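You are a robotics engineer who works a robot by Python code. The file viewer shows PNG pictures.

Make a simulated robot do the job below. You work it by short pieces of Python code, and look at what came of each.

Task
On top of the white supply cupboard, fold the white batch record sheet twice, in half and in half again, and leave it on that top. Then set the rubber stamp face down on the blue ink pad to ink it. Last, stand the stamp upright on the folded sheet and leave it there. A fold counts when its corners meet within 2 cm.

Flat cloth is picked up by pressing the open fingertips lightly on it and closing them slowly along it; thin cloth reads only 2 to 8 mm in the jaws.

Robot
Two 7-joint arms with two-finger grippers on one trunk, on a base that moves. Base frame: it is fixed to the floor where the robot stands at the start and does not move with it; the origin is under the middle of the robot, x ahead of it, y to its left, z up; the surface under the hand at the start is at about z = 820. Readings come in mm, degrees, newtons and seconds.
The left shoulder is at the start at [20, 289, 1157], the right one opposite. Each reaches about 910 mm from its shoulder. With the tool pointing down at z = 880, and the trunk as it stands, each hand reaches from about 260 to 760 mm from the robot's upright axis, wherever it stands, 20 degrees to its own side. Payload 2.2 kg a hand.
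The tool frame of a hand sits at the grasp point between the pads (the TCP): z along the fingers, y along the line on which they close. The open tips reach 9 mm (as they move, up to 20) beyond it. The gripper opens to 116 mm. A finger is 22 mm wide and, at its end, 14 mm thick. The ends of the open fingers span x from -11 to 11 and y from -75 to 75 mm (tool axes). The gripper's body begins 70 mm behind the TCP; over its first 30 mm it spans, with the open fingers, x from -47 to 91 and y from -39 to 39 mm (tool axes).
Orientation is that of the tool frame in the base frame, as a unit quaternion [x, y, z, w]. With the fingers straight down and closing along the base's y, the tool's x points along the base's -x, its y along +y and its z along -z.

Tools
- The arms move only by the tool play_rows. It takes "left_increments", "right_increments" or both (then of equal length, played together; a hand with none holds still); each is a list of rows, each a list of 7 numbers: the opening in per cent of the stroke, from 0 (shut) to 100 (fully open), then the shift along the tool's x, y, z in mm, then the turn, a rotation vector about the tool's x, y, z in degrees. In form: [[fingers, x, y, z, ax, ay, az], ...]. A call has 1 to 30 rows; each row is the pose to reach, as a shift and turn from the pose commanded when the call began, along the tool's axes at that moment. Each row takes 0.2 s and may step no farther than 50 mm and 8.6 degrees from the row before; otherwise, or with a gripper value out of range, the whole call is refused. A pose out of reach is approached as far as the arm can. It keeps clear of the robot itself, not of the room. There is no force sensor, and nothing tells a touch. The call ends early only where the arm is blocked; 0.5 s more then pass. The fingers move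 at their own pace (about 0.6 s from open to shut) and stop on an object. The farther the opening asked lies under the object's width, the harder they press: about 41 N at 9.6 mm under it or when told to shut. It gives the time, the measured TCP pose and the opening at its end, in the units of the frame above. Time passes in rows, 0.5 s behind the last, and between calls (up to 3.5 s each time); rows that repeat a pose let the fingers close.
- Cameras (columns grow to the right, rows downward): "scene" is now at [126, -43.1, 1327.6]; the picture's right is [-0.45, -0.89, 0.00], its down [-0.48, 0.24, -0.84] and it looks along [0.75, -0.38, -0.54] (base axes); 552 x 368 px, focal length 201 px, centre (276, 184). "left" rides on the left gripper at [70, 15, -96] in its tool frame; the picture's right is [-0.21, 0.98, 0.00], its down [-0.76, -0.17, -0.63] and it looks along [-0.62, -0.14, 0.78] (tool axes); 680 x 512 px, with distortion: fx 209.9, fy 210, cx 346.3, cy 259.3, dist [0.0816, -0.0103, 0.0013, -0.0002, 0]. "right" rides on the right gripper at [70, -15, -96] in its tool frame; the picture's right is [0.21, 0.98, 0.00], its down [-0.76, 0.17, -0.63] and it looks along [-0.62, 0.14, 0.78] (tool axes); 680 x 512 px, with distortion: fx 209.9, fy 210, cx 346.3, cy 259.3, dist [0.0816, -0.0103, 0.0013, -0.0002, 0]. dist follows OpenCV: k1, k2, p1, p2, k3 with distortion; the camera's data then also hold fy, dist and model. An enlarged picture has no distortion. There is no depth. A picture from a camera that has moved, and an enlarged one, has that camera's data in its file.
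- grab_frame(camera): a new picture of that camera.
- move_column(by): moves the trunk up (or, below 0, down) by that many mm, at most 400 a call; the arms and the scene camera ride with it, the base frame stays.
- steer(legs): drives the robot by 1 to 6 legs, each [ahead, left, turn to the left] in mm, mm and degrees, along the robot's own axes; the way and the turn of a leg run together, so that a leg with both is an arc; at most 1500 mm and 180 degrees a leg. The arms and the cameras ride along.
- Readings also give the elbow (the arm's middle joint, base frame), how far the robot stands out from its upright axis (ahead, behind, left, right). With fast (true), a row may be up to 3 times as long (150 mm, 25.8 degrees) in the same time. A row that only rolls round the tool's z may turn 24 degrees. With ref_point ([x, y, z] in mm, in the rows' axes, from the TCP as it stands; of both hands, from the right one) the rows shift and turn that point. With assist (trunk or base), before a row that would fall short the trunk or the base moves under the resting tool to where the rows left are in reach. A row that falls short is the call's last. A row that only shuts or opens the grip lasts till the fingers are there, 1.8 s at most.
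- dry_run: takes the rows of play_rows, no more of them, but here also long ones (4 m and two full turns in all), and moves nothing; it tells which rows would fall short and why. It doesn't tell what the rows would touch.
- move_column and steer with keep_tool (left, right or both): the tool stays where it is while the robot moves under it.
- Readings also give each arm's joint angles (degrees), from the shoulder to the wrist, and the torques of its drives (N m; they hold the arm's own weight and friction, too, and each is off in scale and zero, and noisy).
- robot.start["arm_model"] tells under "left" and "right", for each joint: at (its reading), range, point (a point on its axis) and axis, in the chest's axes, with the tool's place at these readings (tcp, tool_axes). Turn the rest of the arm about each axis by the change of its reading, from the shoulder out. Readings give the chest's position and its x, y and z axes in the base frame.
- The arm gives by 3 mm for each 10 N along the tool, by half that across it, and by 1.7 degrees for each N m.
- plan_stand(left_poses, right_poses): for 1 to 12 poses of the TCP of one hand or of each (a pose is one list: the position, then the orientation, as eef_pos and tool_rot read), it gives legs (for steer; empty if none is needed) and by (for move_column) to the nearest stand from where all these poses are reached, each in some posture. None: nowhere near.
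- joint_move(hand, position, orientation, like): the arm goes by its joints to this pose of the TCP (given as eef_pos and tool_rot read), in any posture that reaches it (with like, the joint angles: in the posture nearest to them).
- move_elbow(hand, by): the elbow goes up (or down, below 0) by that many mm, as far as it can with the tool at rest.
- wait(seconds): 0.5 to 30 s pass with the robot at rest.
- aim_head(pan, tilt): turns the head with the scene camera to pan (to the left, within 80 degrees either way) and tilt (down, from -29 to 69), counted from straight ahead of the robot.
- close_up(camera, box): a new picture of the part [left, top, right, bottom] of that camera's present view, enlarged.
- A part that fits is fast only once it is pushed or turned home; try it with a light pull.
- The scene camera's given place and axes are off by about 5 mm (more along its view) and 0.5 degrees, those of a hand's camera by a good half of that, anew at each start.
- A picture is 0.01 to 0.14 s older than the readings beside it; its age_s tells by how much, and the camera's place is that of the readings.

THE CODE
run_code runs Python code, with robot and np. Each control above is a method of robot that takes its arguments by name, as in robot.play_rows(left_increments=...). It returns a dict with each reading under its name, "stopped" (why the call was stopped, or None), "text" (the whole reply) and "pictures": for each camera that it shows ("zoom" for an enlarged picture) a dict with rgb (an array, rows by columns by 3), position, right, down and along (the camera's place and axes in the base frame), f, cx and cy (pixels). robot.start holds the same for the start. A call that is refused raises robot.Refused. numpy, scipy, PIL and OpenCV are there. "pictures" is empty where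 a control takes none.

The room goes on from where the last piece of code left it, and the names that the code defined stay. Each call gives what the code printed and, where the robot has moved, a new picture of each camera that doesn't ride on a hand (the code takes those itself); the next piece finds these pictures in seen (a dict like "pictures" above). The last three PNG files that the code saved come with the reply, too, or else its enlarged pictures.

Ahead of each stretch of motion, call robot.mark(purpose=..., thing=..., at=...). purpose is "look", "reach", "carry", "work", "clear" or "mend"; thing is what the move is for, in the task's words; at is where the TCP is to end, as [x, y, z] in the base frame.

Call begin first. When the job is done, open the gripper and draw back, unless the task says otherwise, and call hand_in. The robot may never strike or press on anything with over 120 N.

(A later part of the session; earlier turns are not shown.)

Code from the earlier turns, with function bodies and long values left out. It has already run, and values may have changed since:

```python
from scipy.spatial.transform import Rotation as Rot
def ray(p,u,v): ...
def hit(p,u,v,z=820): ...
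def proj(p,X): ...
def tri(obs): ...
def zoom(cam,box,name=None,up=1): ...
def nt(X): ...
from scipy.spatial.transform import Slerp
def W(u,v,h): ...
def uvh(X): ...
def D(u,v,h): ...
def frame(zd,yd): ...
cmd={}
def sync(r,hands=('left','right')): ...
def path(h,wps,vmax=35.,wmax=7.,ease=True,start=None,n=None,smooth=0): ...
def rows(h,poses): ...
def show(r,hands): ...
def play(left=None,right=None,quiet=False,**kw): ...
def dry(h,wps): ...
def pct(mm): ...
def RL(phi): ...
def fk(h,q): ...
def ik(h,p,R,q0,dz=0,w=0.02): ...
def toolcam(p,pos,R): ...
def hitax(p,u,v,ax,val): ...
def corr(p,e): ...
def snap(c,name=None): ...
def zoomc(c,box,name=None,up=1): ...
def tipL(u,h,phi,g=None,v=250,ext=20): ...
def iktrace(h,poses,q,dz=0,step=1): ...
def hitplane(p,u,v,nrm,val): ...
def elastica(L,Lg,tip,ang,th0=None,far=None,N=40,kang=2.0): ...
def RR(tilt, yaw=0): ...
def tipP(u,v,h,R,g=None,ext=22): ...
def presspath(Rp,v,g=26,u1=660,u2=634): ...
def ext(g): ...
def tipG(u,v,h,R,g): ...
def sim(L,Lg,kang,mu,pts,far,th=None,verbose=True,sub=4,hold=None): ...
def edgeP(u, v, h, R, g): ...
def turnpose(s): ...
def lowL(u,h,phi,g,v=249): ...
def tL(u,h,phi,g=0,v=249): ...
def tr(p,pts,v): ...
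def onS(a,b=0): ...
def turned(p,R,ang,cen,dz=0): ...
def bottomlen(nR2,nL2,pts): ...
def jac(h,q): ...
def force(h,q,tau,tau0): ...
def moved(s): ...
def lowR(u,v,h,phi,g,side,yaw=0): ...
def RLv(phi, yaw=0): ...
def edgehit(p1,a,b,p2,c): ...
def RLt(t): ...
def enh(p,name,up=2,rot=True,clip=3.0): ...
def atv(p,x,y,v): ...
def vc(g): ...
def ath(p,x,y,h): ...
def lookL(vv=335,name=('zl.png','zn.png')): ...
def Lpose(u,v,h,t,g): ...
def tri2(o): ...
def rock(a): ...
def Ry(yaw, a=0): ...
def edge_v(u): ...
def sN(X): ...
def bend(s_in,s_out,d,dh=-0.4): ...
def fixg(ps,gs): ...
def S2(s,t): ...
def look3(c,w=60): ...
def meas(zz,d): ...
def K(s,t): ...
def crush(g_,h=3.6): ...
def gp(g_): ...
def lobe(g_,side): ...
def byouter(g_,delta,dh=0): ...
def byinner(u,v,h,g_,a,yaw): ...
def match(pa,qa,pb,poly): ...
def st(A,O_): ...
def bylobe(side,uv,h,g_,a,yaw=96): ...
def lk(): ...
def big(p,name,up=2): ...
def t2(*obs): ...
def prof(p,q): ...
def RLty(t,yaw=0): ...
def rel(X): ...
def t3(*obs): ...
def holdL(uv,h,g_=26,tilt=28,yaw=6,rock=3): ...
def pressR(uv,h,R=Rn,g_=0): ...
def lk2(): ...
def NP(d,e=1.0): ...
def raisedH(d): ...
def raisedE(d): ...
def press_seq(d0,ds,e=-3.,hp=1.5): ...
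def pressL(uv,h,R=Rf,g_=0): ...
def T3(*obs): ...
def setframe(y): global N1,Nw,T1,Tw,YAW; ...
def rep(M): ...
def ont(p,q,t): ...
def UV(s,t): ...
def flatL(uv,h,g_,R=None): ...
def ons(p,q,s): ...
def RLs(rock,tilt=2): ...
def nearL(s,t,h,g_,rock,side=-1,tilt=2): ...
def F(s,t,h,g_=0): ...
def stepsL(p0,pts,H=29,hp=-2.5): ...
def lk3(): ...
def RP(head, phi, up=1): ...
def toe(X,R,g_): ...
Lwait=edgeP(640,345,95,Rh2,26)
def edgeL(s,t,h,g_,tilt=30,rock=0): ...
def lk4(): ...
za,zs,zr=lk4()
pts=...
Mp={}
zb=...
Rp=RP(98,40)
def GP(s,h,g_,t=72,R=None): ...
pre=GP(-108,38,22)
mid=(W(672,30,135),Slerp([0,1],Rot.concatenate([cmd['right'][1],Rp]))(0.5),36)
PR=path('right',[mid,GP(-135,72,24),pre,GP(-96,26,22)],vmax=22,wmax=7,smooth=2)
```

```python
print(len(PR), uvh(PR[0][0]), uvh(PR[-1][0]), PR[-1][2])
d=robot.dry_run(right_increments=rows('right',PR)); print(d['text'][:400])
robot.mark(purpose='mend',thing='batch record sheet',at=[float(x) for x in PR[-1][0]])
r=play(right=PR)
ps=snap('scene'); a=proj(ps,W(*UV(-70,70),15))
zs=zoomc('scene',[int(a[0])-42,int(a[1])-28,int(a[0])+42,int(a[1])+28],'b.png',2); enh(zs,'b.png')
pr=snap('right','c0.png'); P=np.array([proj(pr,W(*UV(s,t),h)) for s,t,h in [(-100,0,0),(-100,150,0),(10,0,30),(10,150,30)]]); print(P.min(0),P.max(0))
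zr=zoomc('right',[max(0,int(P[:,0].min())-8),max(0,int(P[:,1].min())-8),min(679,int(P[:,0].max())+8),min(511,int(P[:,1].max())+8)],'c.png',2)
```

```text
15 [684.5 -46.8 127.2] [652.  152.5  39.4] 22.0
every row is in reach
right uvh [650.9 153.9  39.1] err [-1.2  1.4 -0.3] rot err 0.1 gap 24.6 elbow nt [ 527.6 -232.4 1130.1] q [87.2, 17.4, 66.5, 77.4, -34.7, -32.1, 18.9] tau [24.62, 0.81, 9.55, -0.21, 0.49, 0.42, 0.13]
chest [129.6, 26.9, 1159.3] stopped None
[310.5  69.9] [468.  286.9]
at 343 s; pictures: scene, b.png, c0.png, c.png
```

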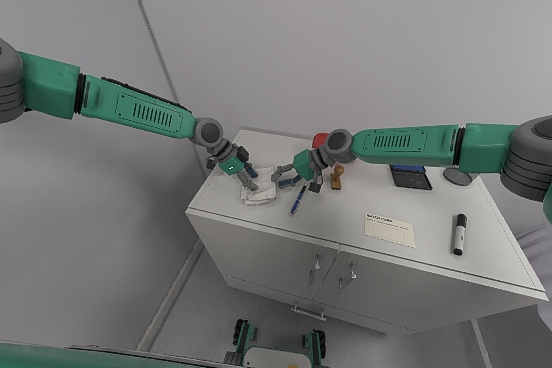

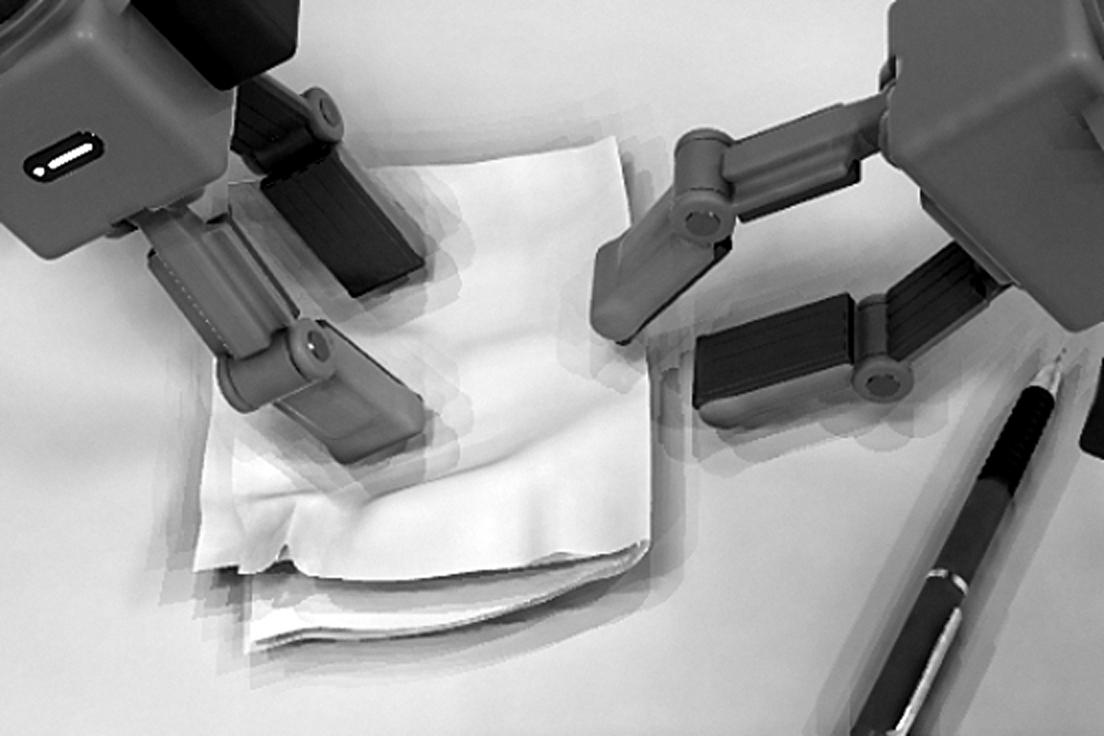

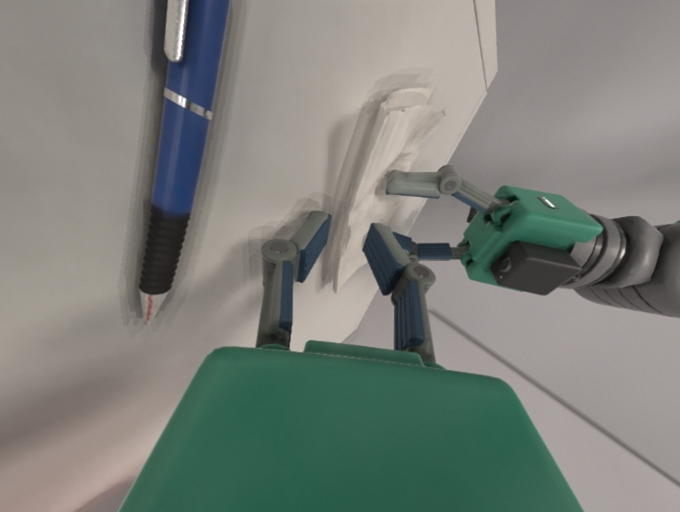

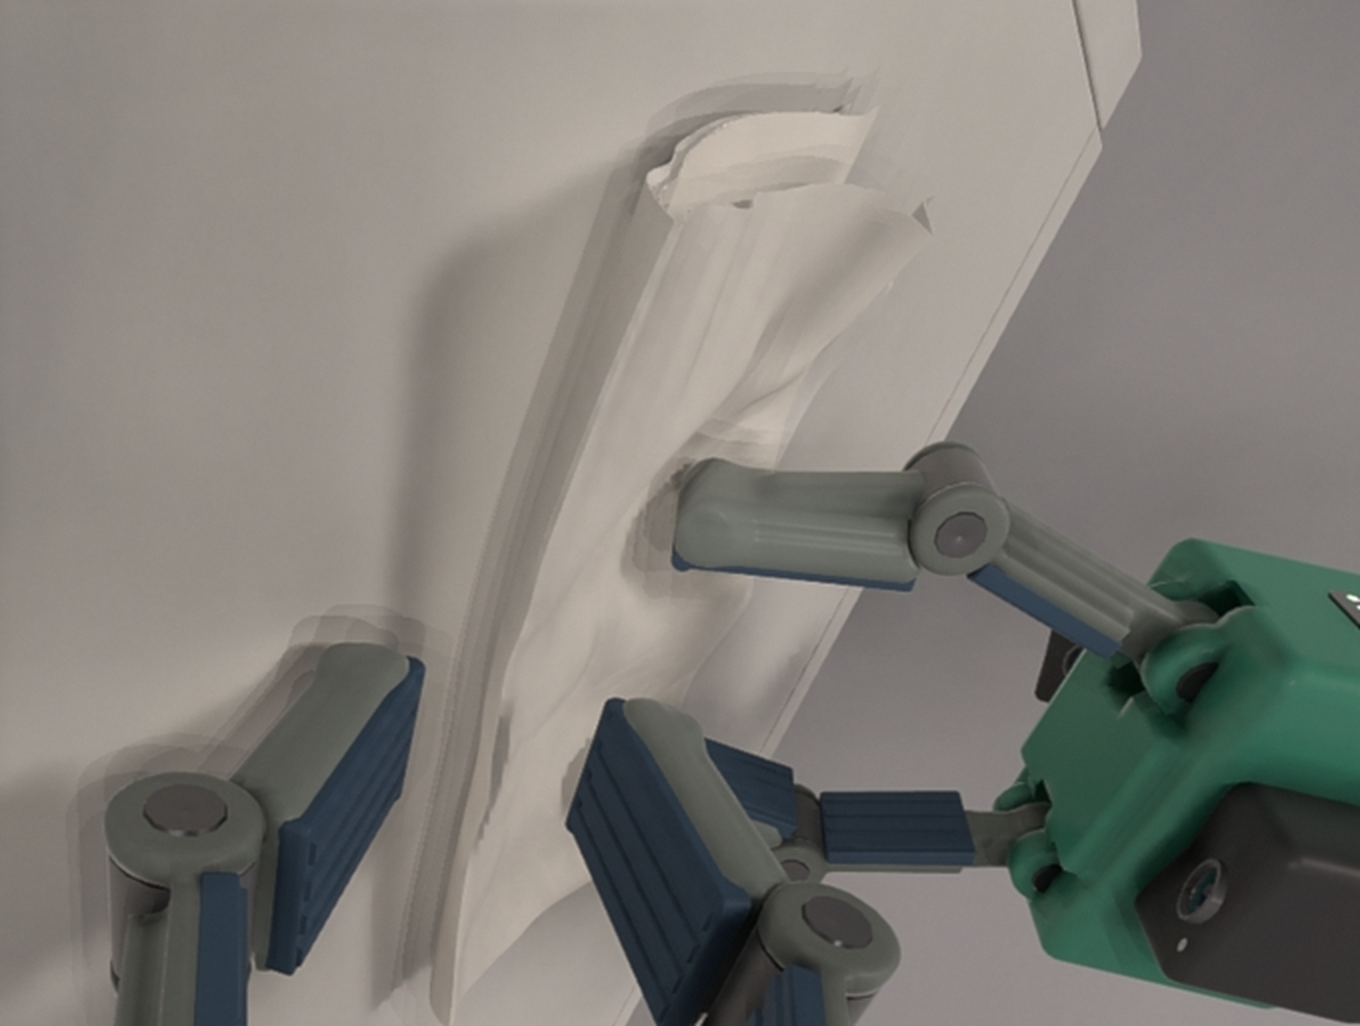

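```python
P=path('right',[GP(-77,26,22),GP(-60,34,22)],vmax=9,smooth=1)
print(len(P))
robot.mark(purpose='mend',thing='batch record sheet',at=[float(x) for x in P[-1][0]])
r=play(right=P)
def lk5(c=(-70,70,15)):
    ps=snap('scene'); a=proj(ps,W(*UV(c[0],c[1]),c[2]))
    zs=zoomc('scene',[int(a[0])-42,int(a[1])-28,int(a[0])+42,int(a[1])+28],'b.png',2); enh(zs,'b.png')
    zr=zoomc('right',[260,80,470,310],'c.png',2)
    return zs,zr
zs,zr=lk5()
```

```text
6
right uvh [642.6 187.   47.9] err [-0.8 -0.4  0.5] rot err 0.1 gap 24.6 elbow nt [ 530.9 -202.  1134.8] q [88.6, 13.0, 65.5, 76.4, -34.0, -30.2, 21.6] tau [24.9, -0.13, 9.83, -1.04, 0.52, 0.47, 0.09]
chest [129.6, 27.0, 1159.3] stopped None
at 345 s; pictures: scene, b.png, c.png
```

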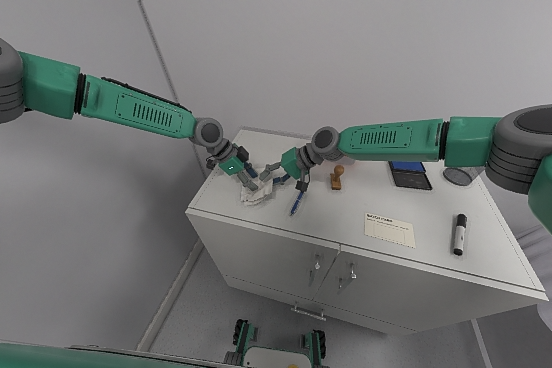

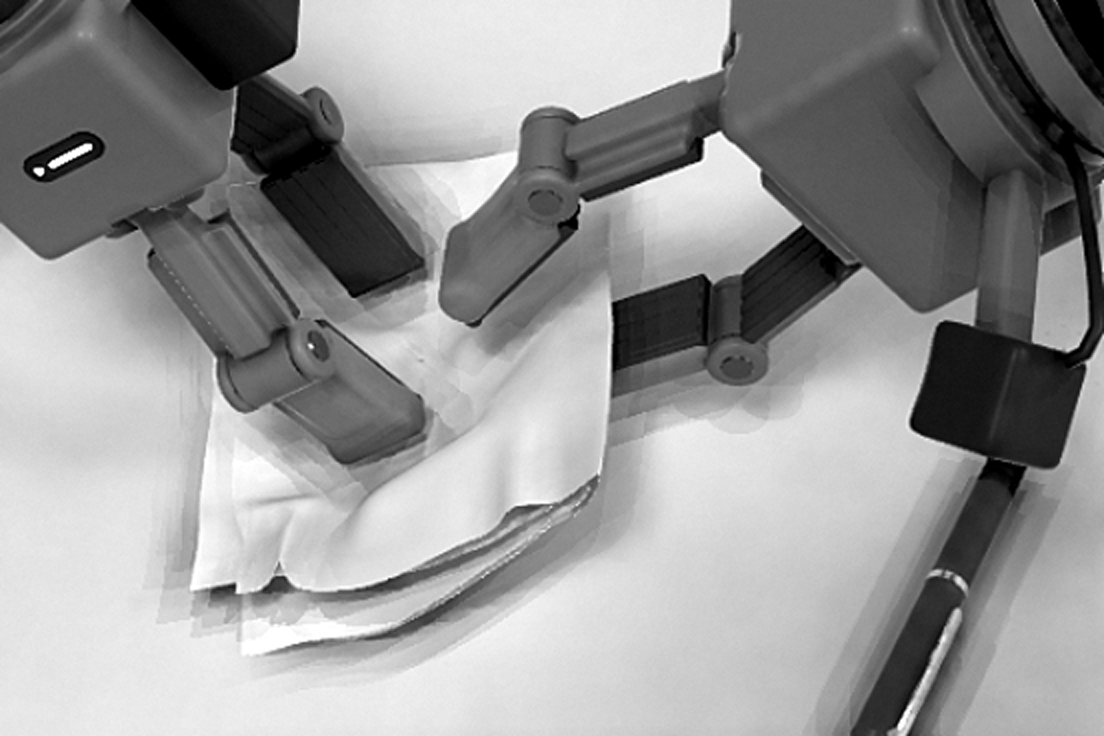

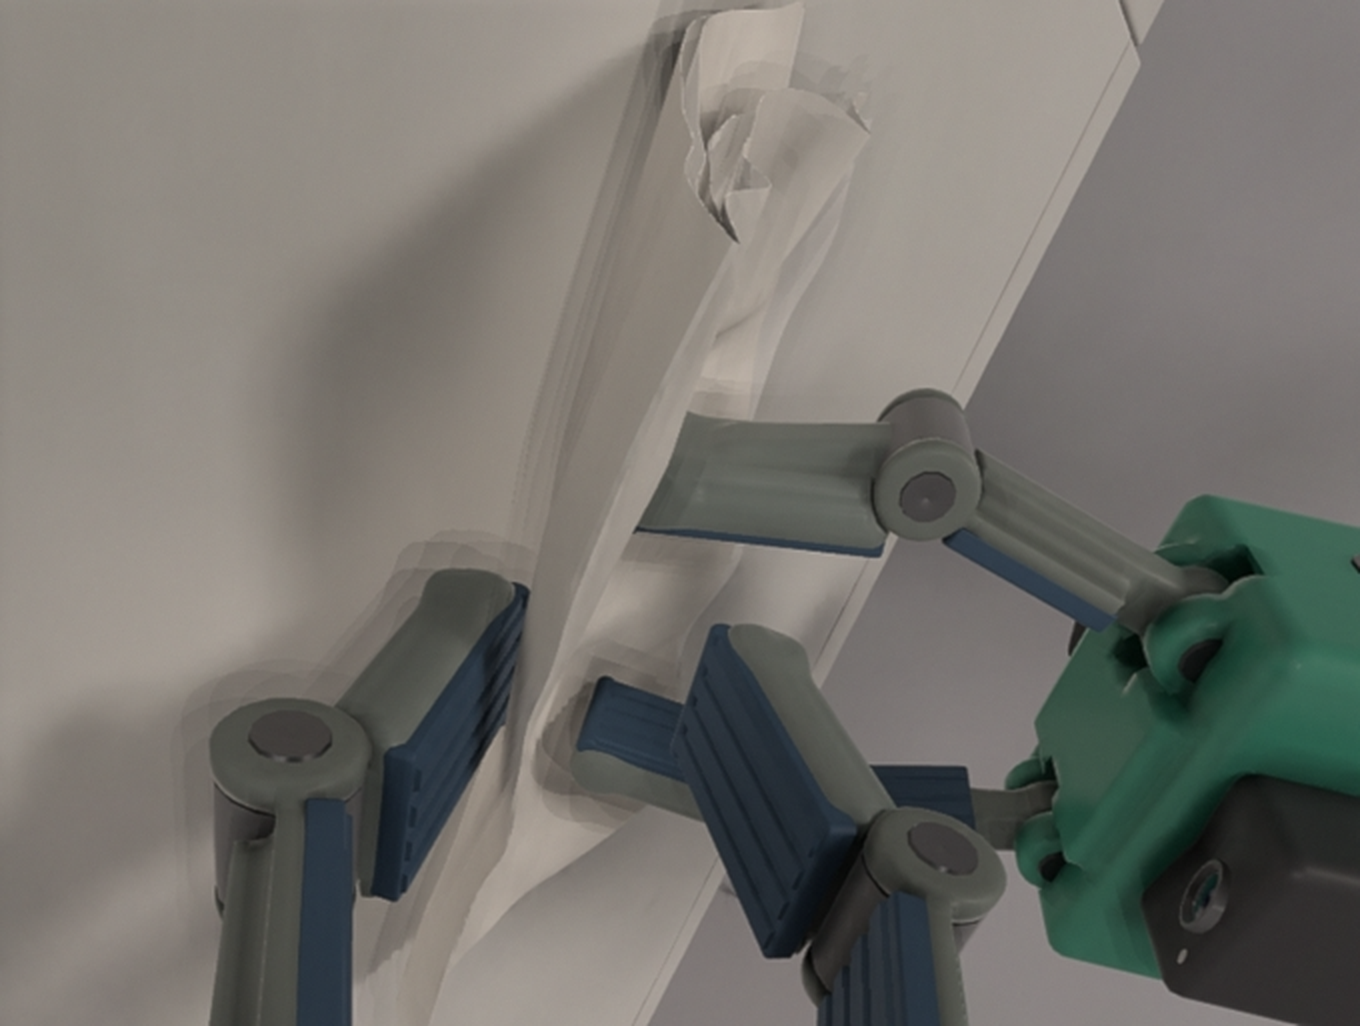

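```python
P=path('right',[GP(-55,32,22)],n=1)+path('right',[GP(-61,25,1)],start=GP(-55,32,22),n=4)
P+= [P[-1]]*2
robot.mark(purpose='mend',thing='batch record sheet',at=[float(x) for x in P[-1][0]])
r=play(right=P)
zs,zr=lk5()
za=zoomc('left',[200,150,480,380],'a.png',2)
```

```text
right uvh [643.7 187.6  37.7] err [ 0.3 -0.3  0.5] rot err 0.3 gap 1.7 elbow nt [ 527.7 -198.3 1132.5] q [87.5, 12.7, 65.4, 75.5, -34.1, -29.8, 20.6] tau [24.05, -0.69, 9.35, -0.22, 0.51, 0.39, 0.06]
chest [129.4, 26.7, 1159.3] stopped None
at 349 s; pictures: scene, b.png, c.png, a.png
```

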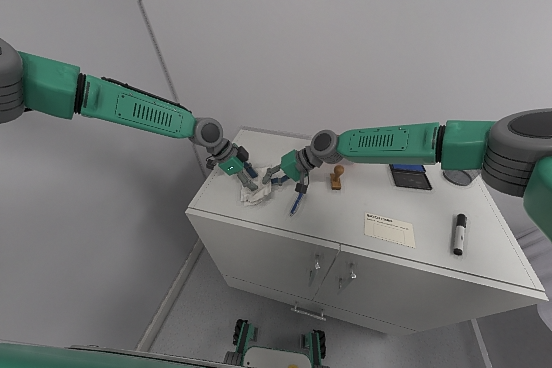

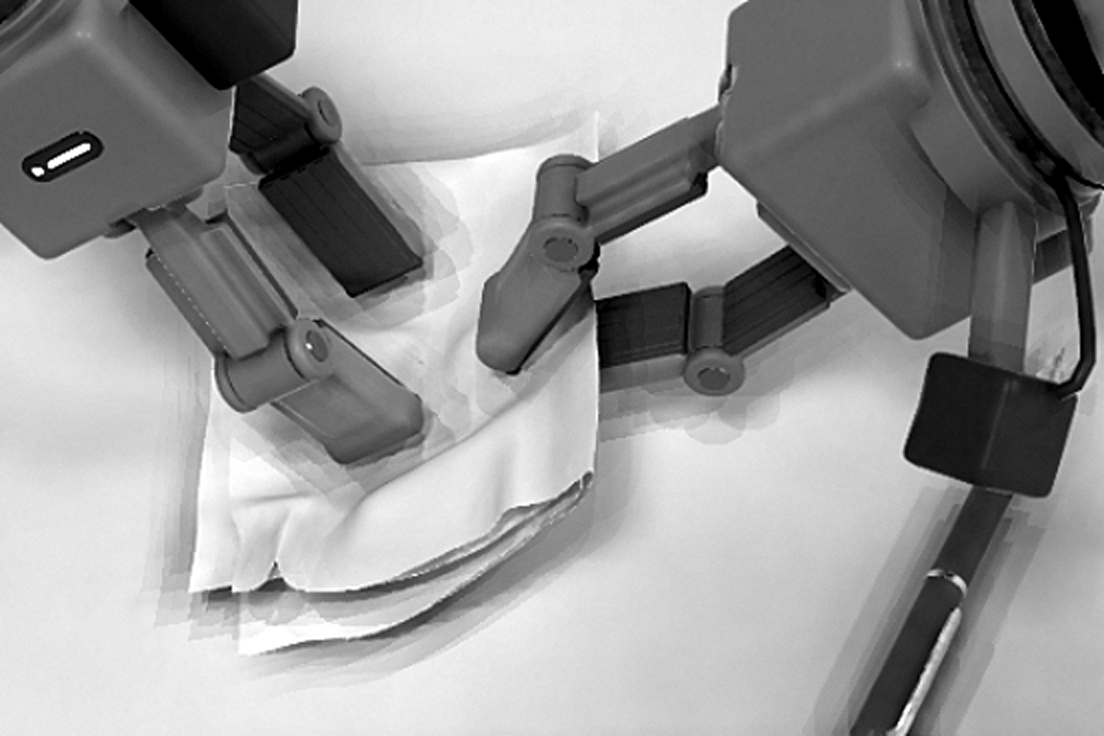

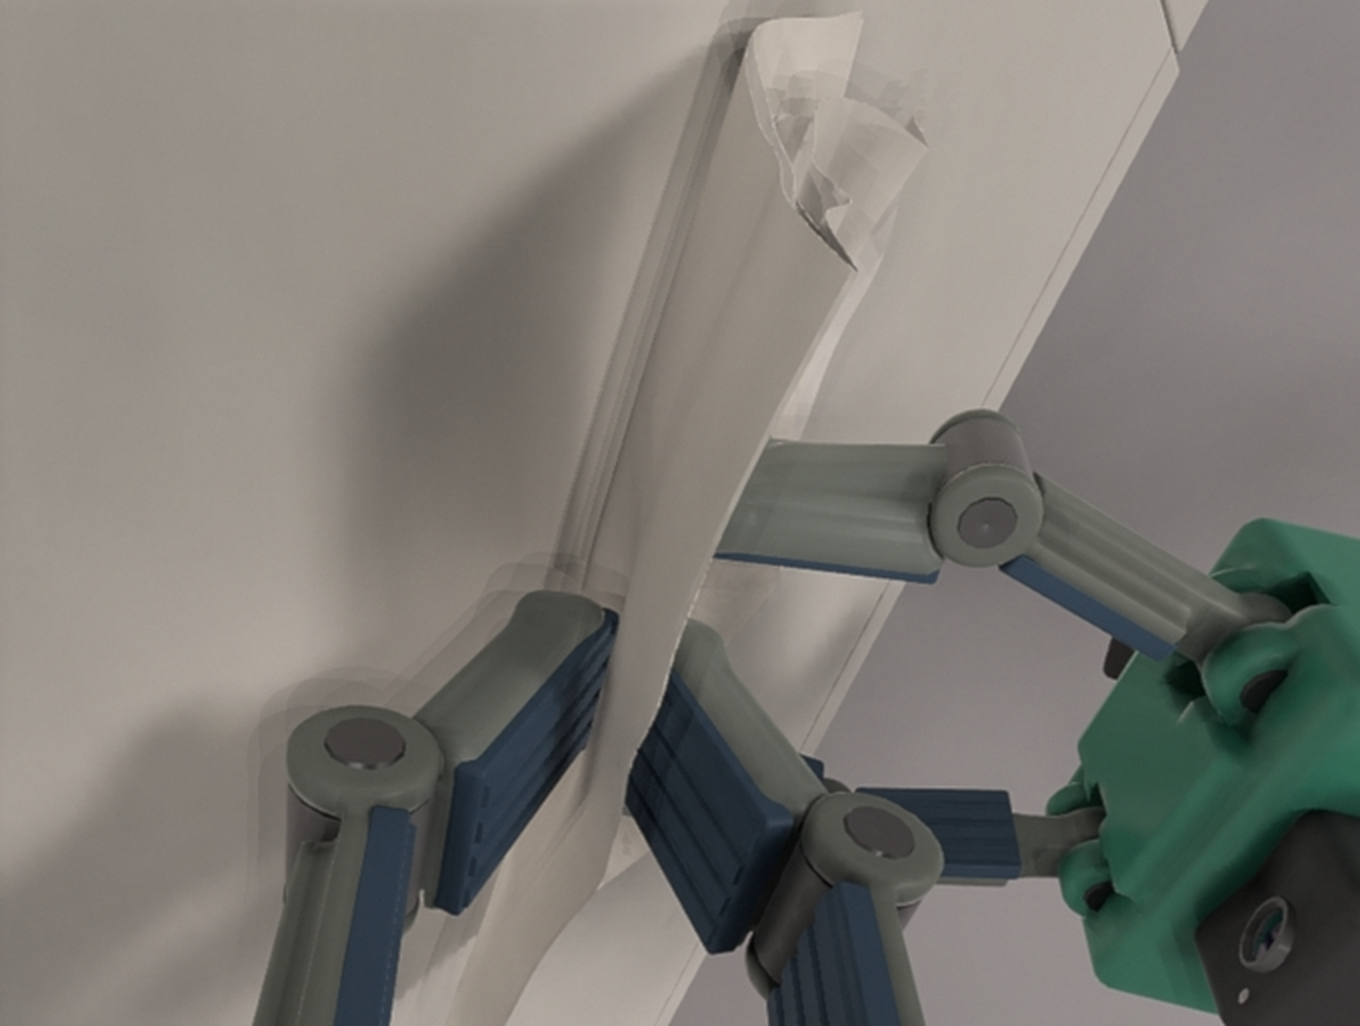

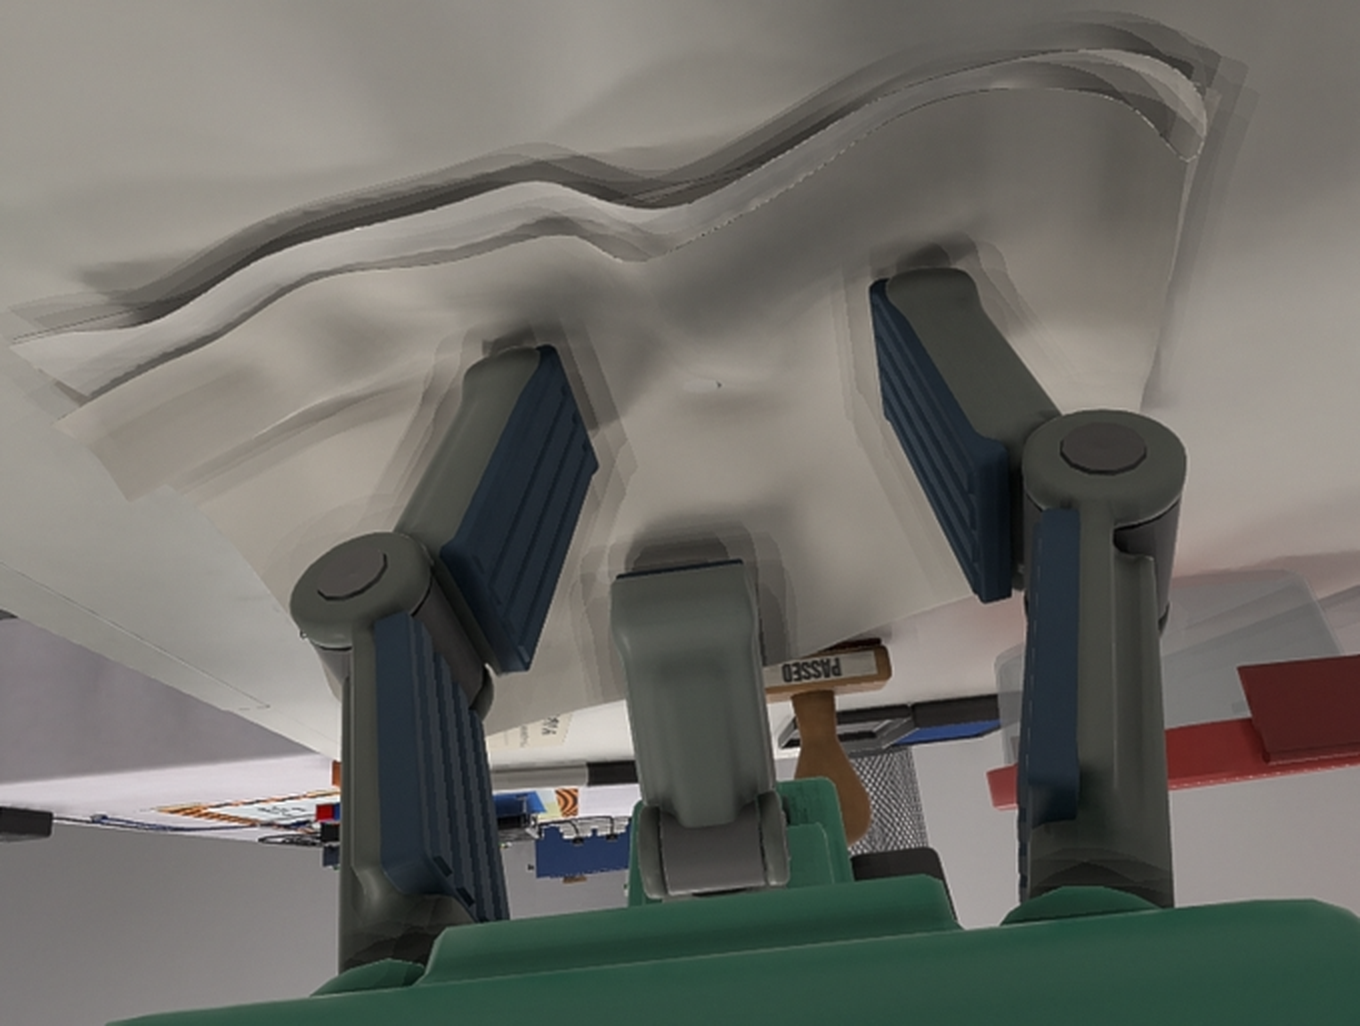

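```python
p,R,_=cmd['right']
robot.mark(purpose='mend',thing='batch record sheet',at=[float(x) for x in p])
r=play(right=[(p,R,0)])
zs,zr=lk5()
za=zoomc('left',[200,150,480,380],'a.png',2)
```

```text
right uvh [643.7 187.5  37.7] err [ 0.3 -0.4  0.5] rot err 0.3 gap 1.7 elbow nt [ 527.1 -200.4 1130.5] q [87.5, 12.7, 65.4, 75.5, -34.1, -29.8, 20.6] tau [24.52, -0.98, 9.26, 0.1, 0.48, 0.53, 0.12]
chest [129.4, 26.7, 1159.3] stopped None
at 352 s; pictures: scene, b.png, c.png, a.png
```

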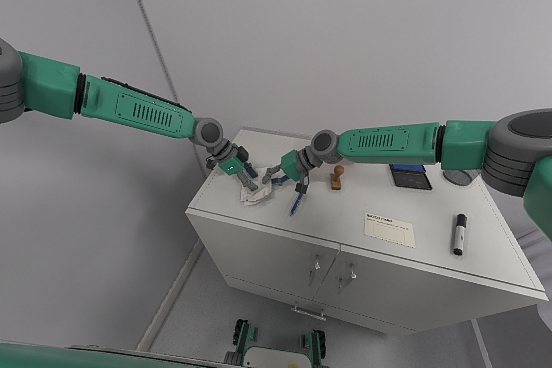

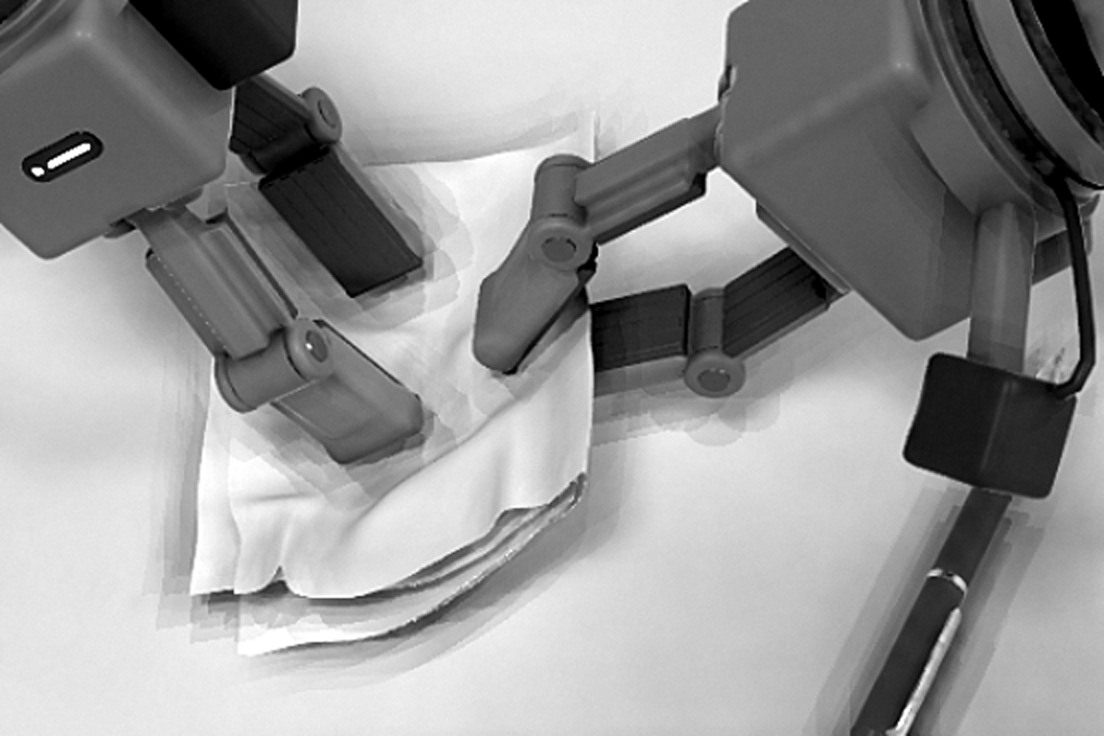

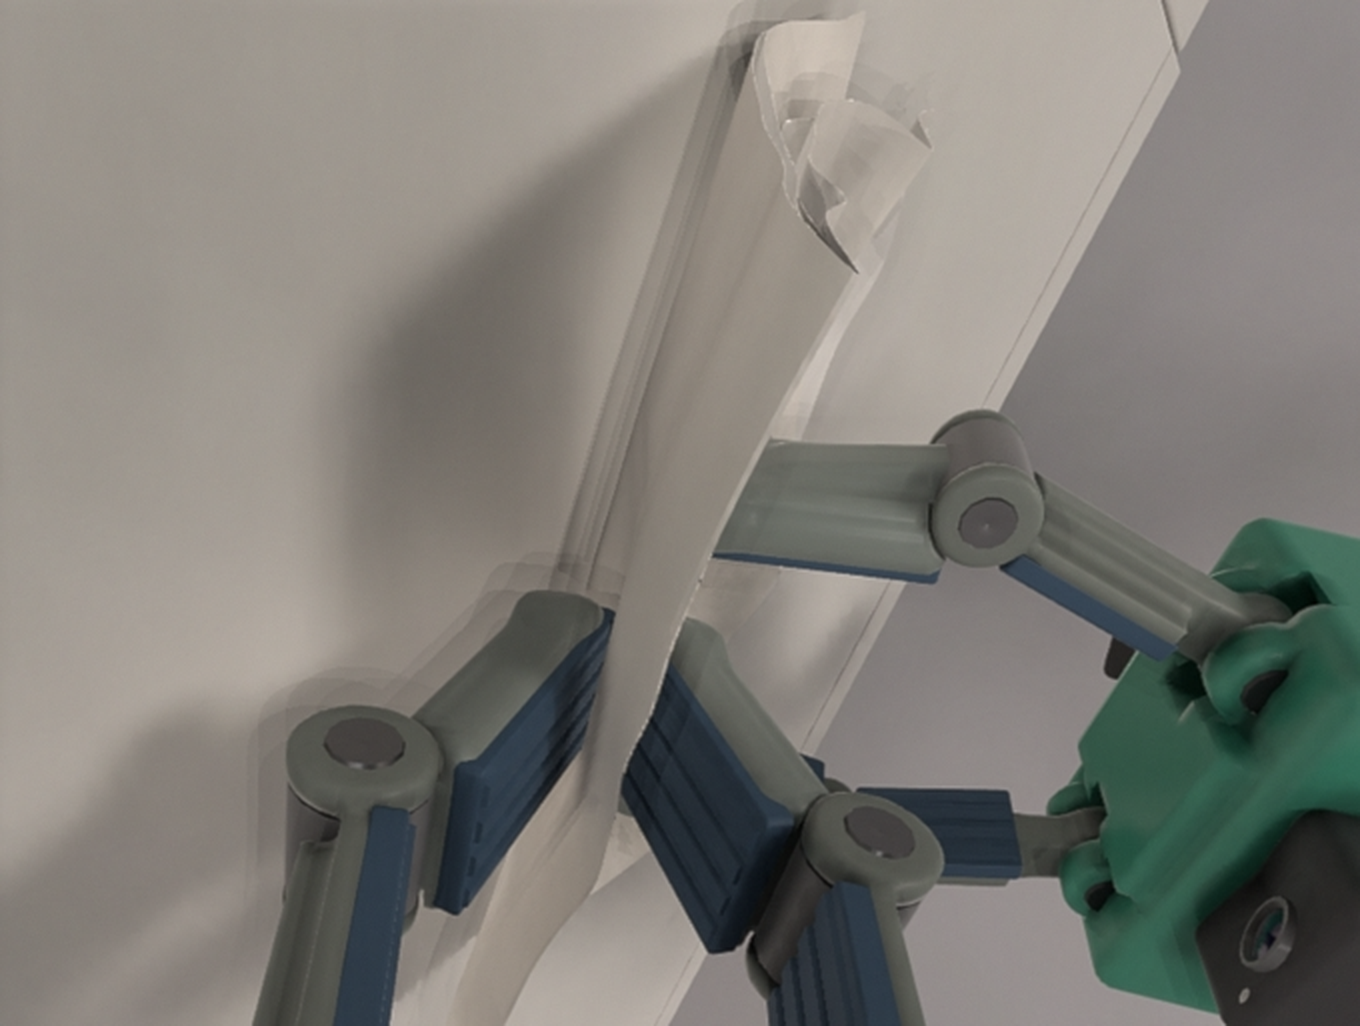

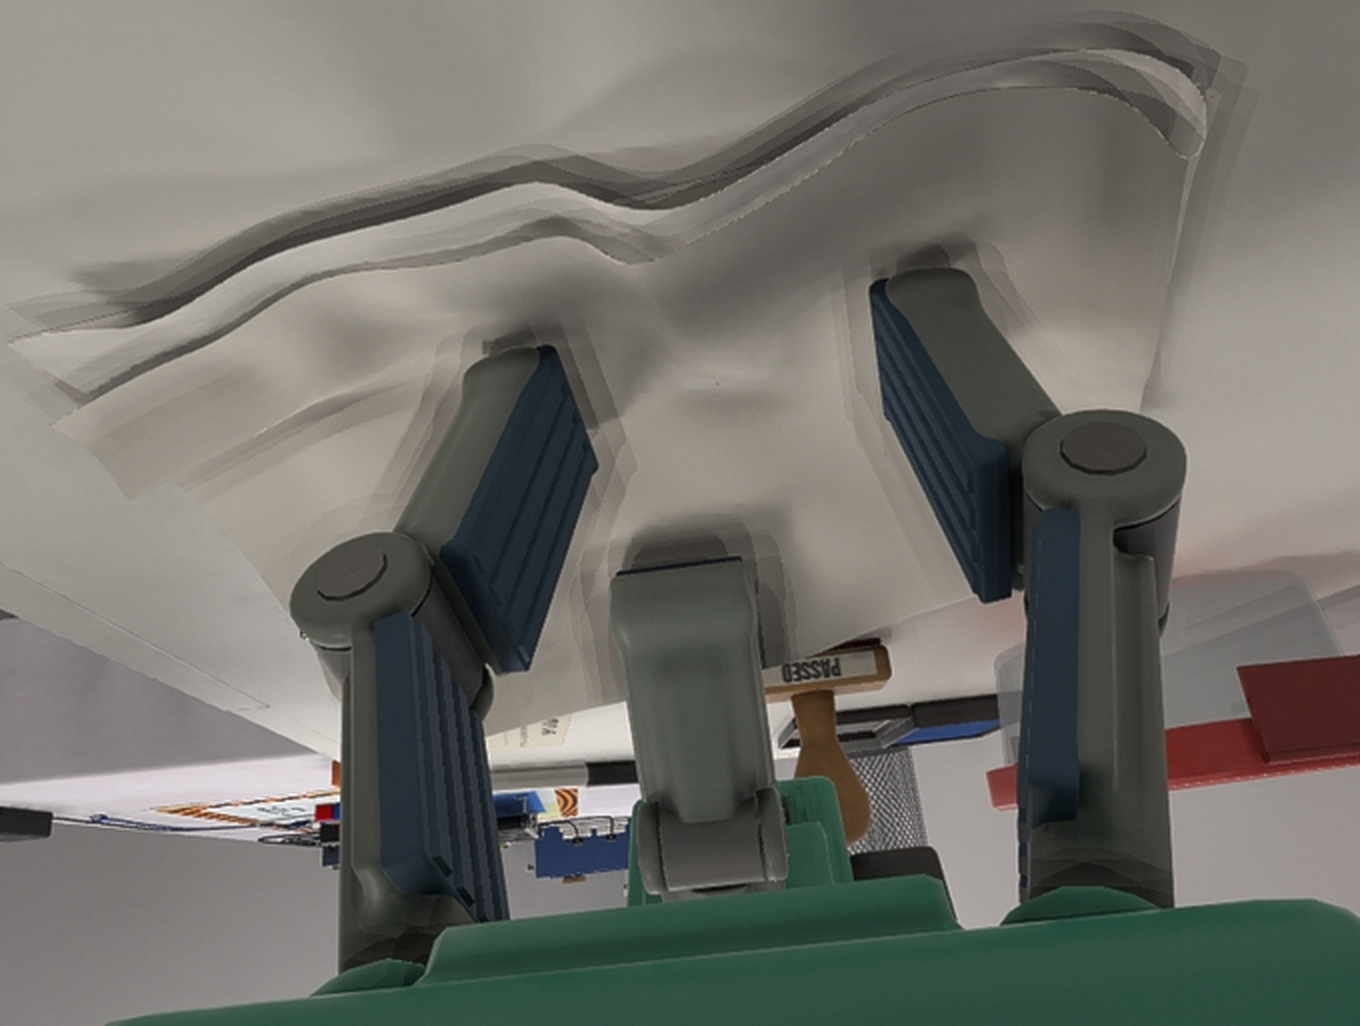

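```python
pl,Rl,gl=cmd['left']
PL=path('left',[(pl+D(0,8,22),Rl,gl),Lwait],vmax=30,smooth=1)
pr0=cmd['right']
PRr=[pr0]*3+path('right',[toe(W(*UV(-58,72),42),RP(98,48),0),toe(W(*UV(-52,72),58),RP(98,60),0)],vmax=12,wmax=5,smooth=1)
print(len(PL),len(PRr))
N=max(len(PL),len(PRr)); PL+= [PL[-1]]*(N-len(PL)); PRr+=[PRr[-1]]*(N-len(PRr))
d=robot.dry_run(left_increments=rows('left',PL),right_increments=rows('right',PRr)); print(d['text'][:300])
robot.mark(purpose='mend',thing='batch record sheet',at=[float(x) for x in PRr[-1][0]])
r=play(left=PL,right=PRr)
zs,zr=lk5((-50,70,35))
za=zoomc('left',[200,150,480,380],'a.png',2)
```

```text
7 9
every row is in reach
left uvh [637.6 344.4 116.6] err [-2.5 -1.1 -1.3] rot err 0.1 gap 28.7 elbow nt [ 329.4  625.1 1231.2] q [106.7, 40.4, 56.2, 85.7, -42.9, -59.6, -79.8] tau [26.59, -1.89, 4.81, -1.83, 0.42, 0.15, -0.27]
right uvh [641.8 201.5  74.6] err [ 1.2 -0.1  0.1] rot err 0.2 gap 1.9 elbow nt [ 514.1 -126.7 1231.8] q [103.8, 0.2, 52.6, 73.8, -37.3, -36.7, 40.3] tau [23.88, 1.12, 8.0, -3.74, 0.33, 0.66, 0.12]
chest [131.4, 29.7, 1159.5] stopped None
at 360 s; pictures: scene, b.png, c.png, a.png
```

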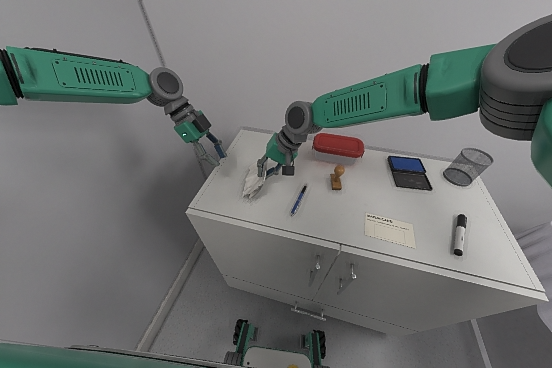

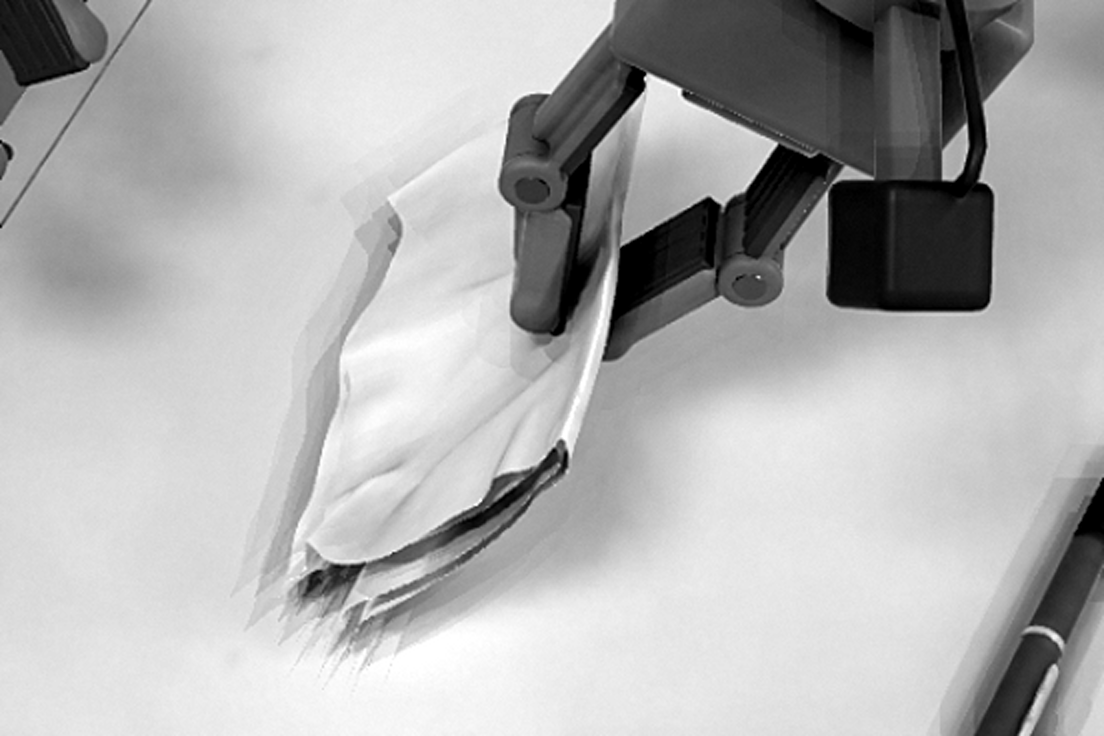

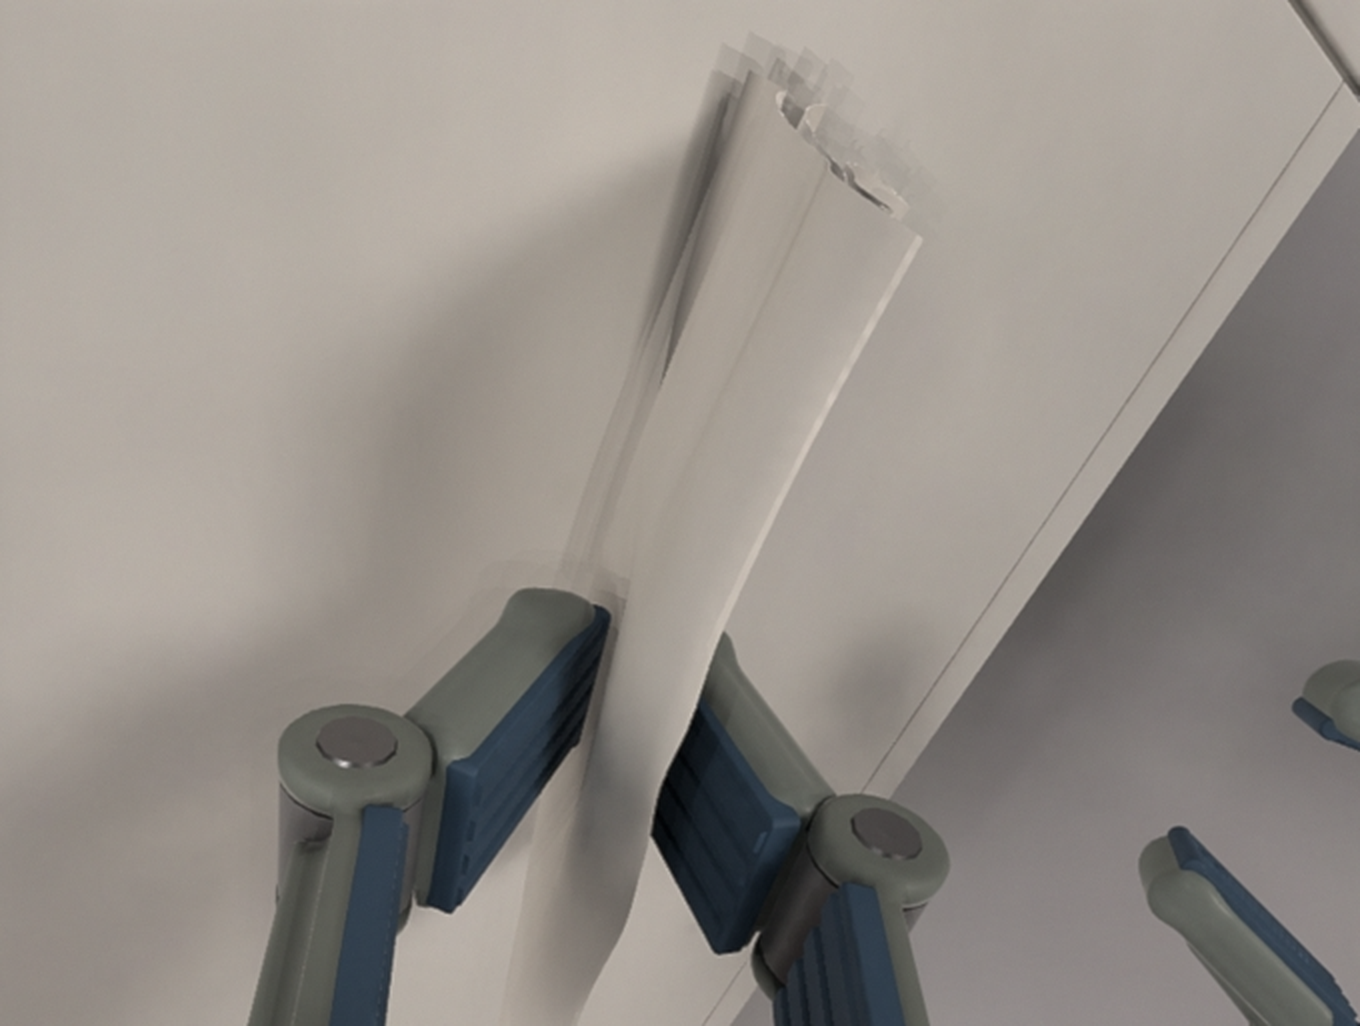

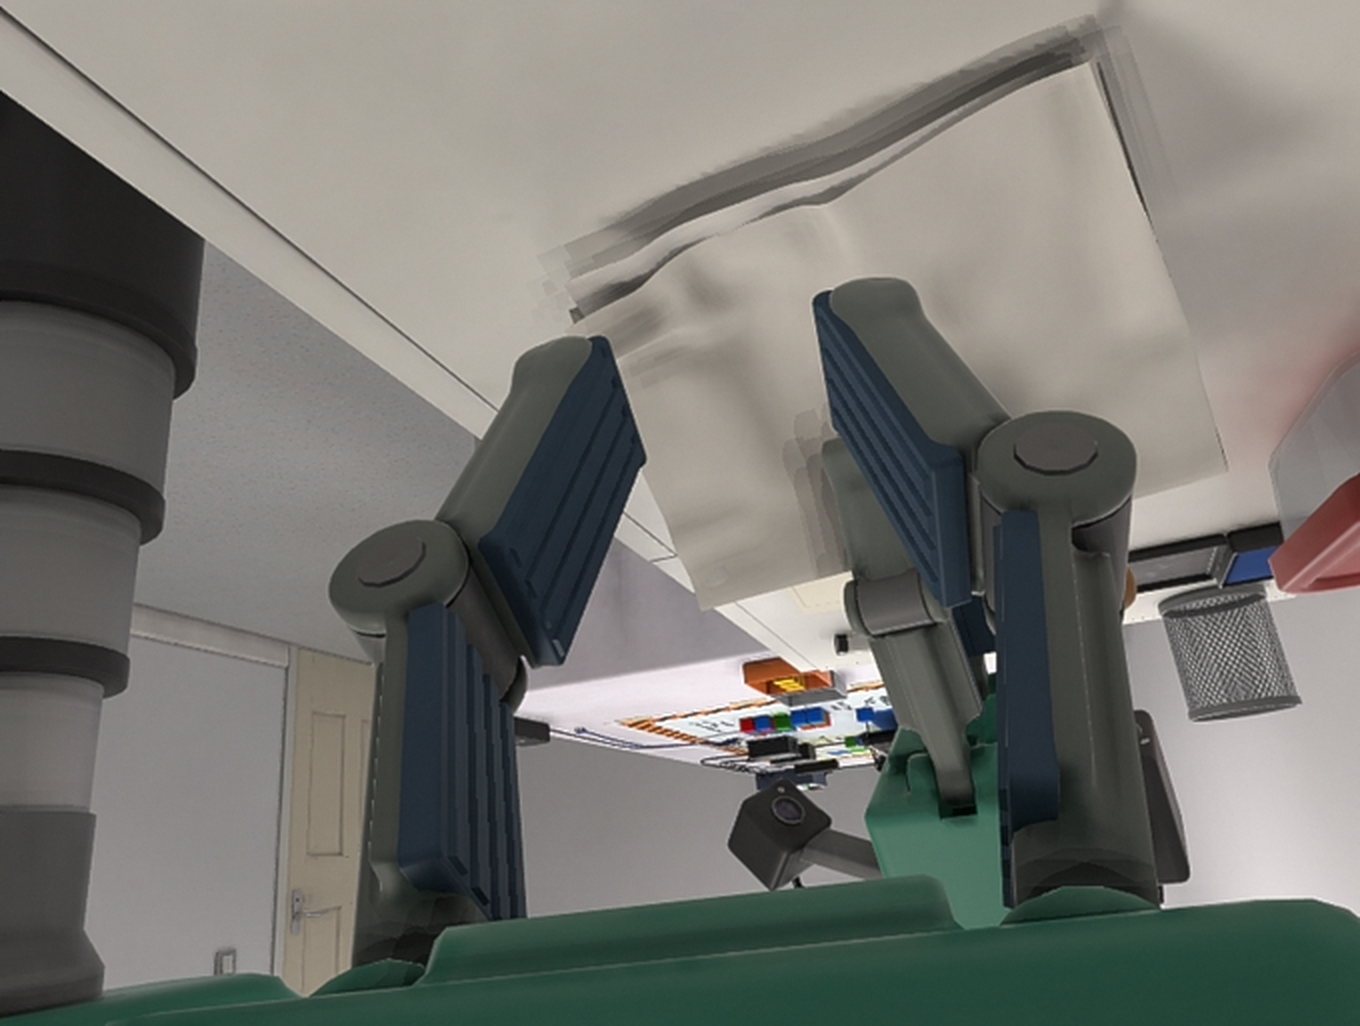

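```python
za=zoomc('left',[300,185,345,235],'a.png',2); enh(za,'a.png')
ps=snap('scene'); a=proj(ps,W(*UV(-15,10),15))
zs=zoomc('scene',[int(a[0])-18,int(a[1])-14,int(a[0])+18,int(a[1])+10],'b.png',2); enh(zs,'b.png')
zb=zoomc('left',[400,145,450,195],'c.png',2); enh(zb,'c.png')
```

```text
at 366 s; pictures: a.png, b.png, c.png
```

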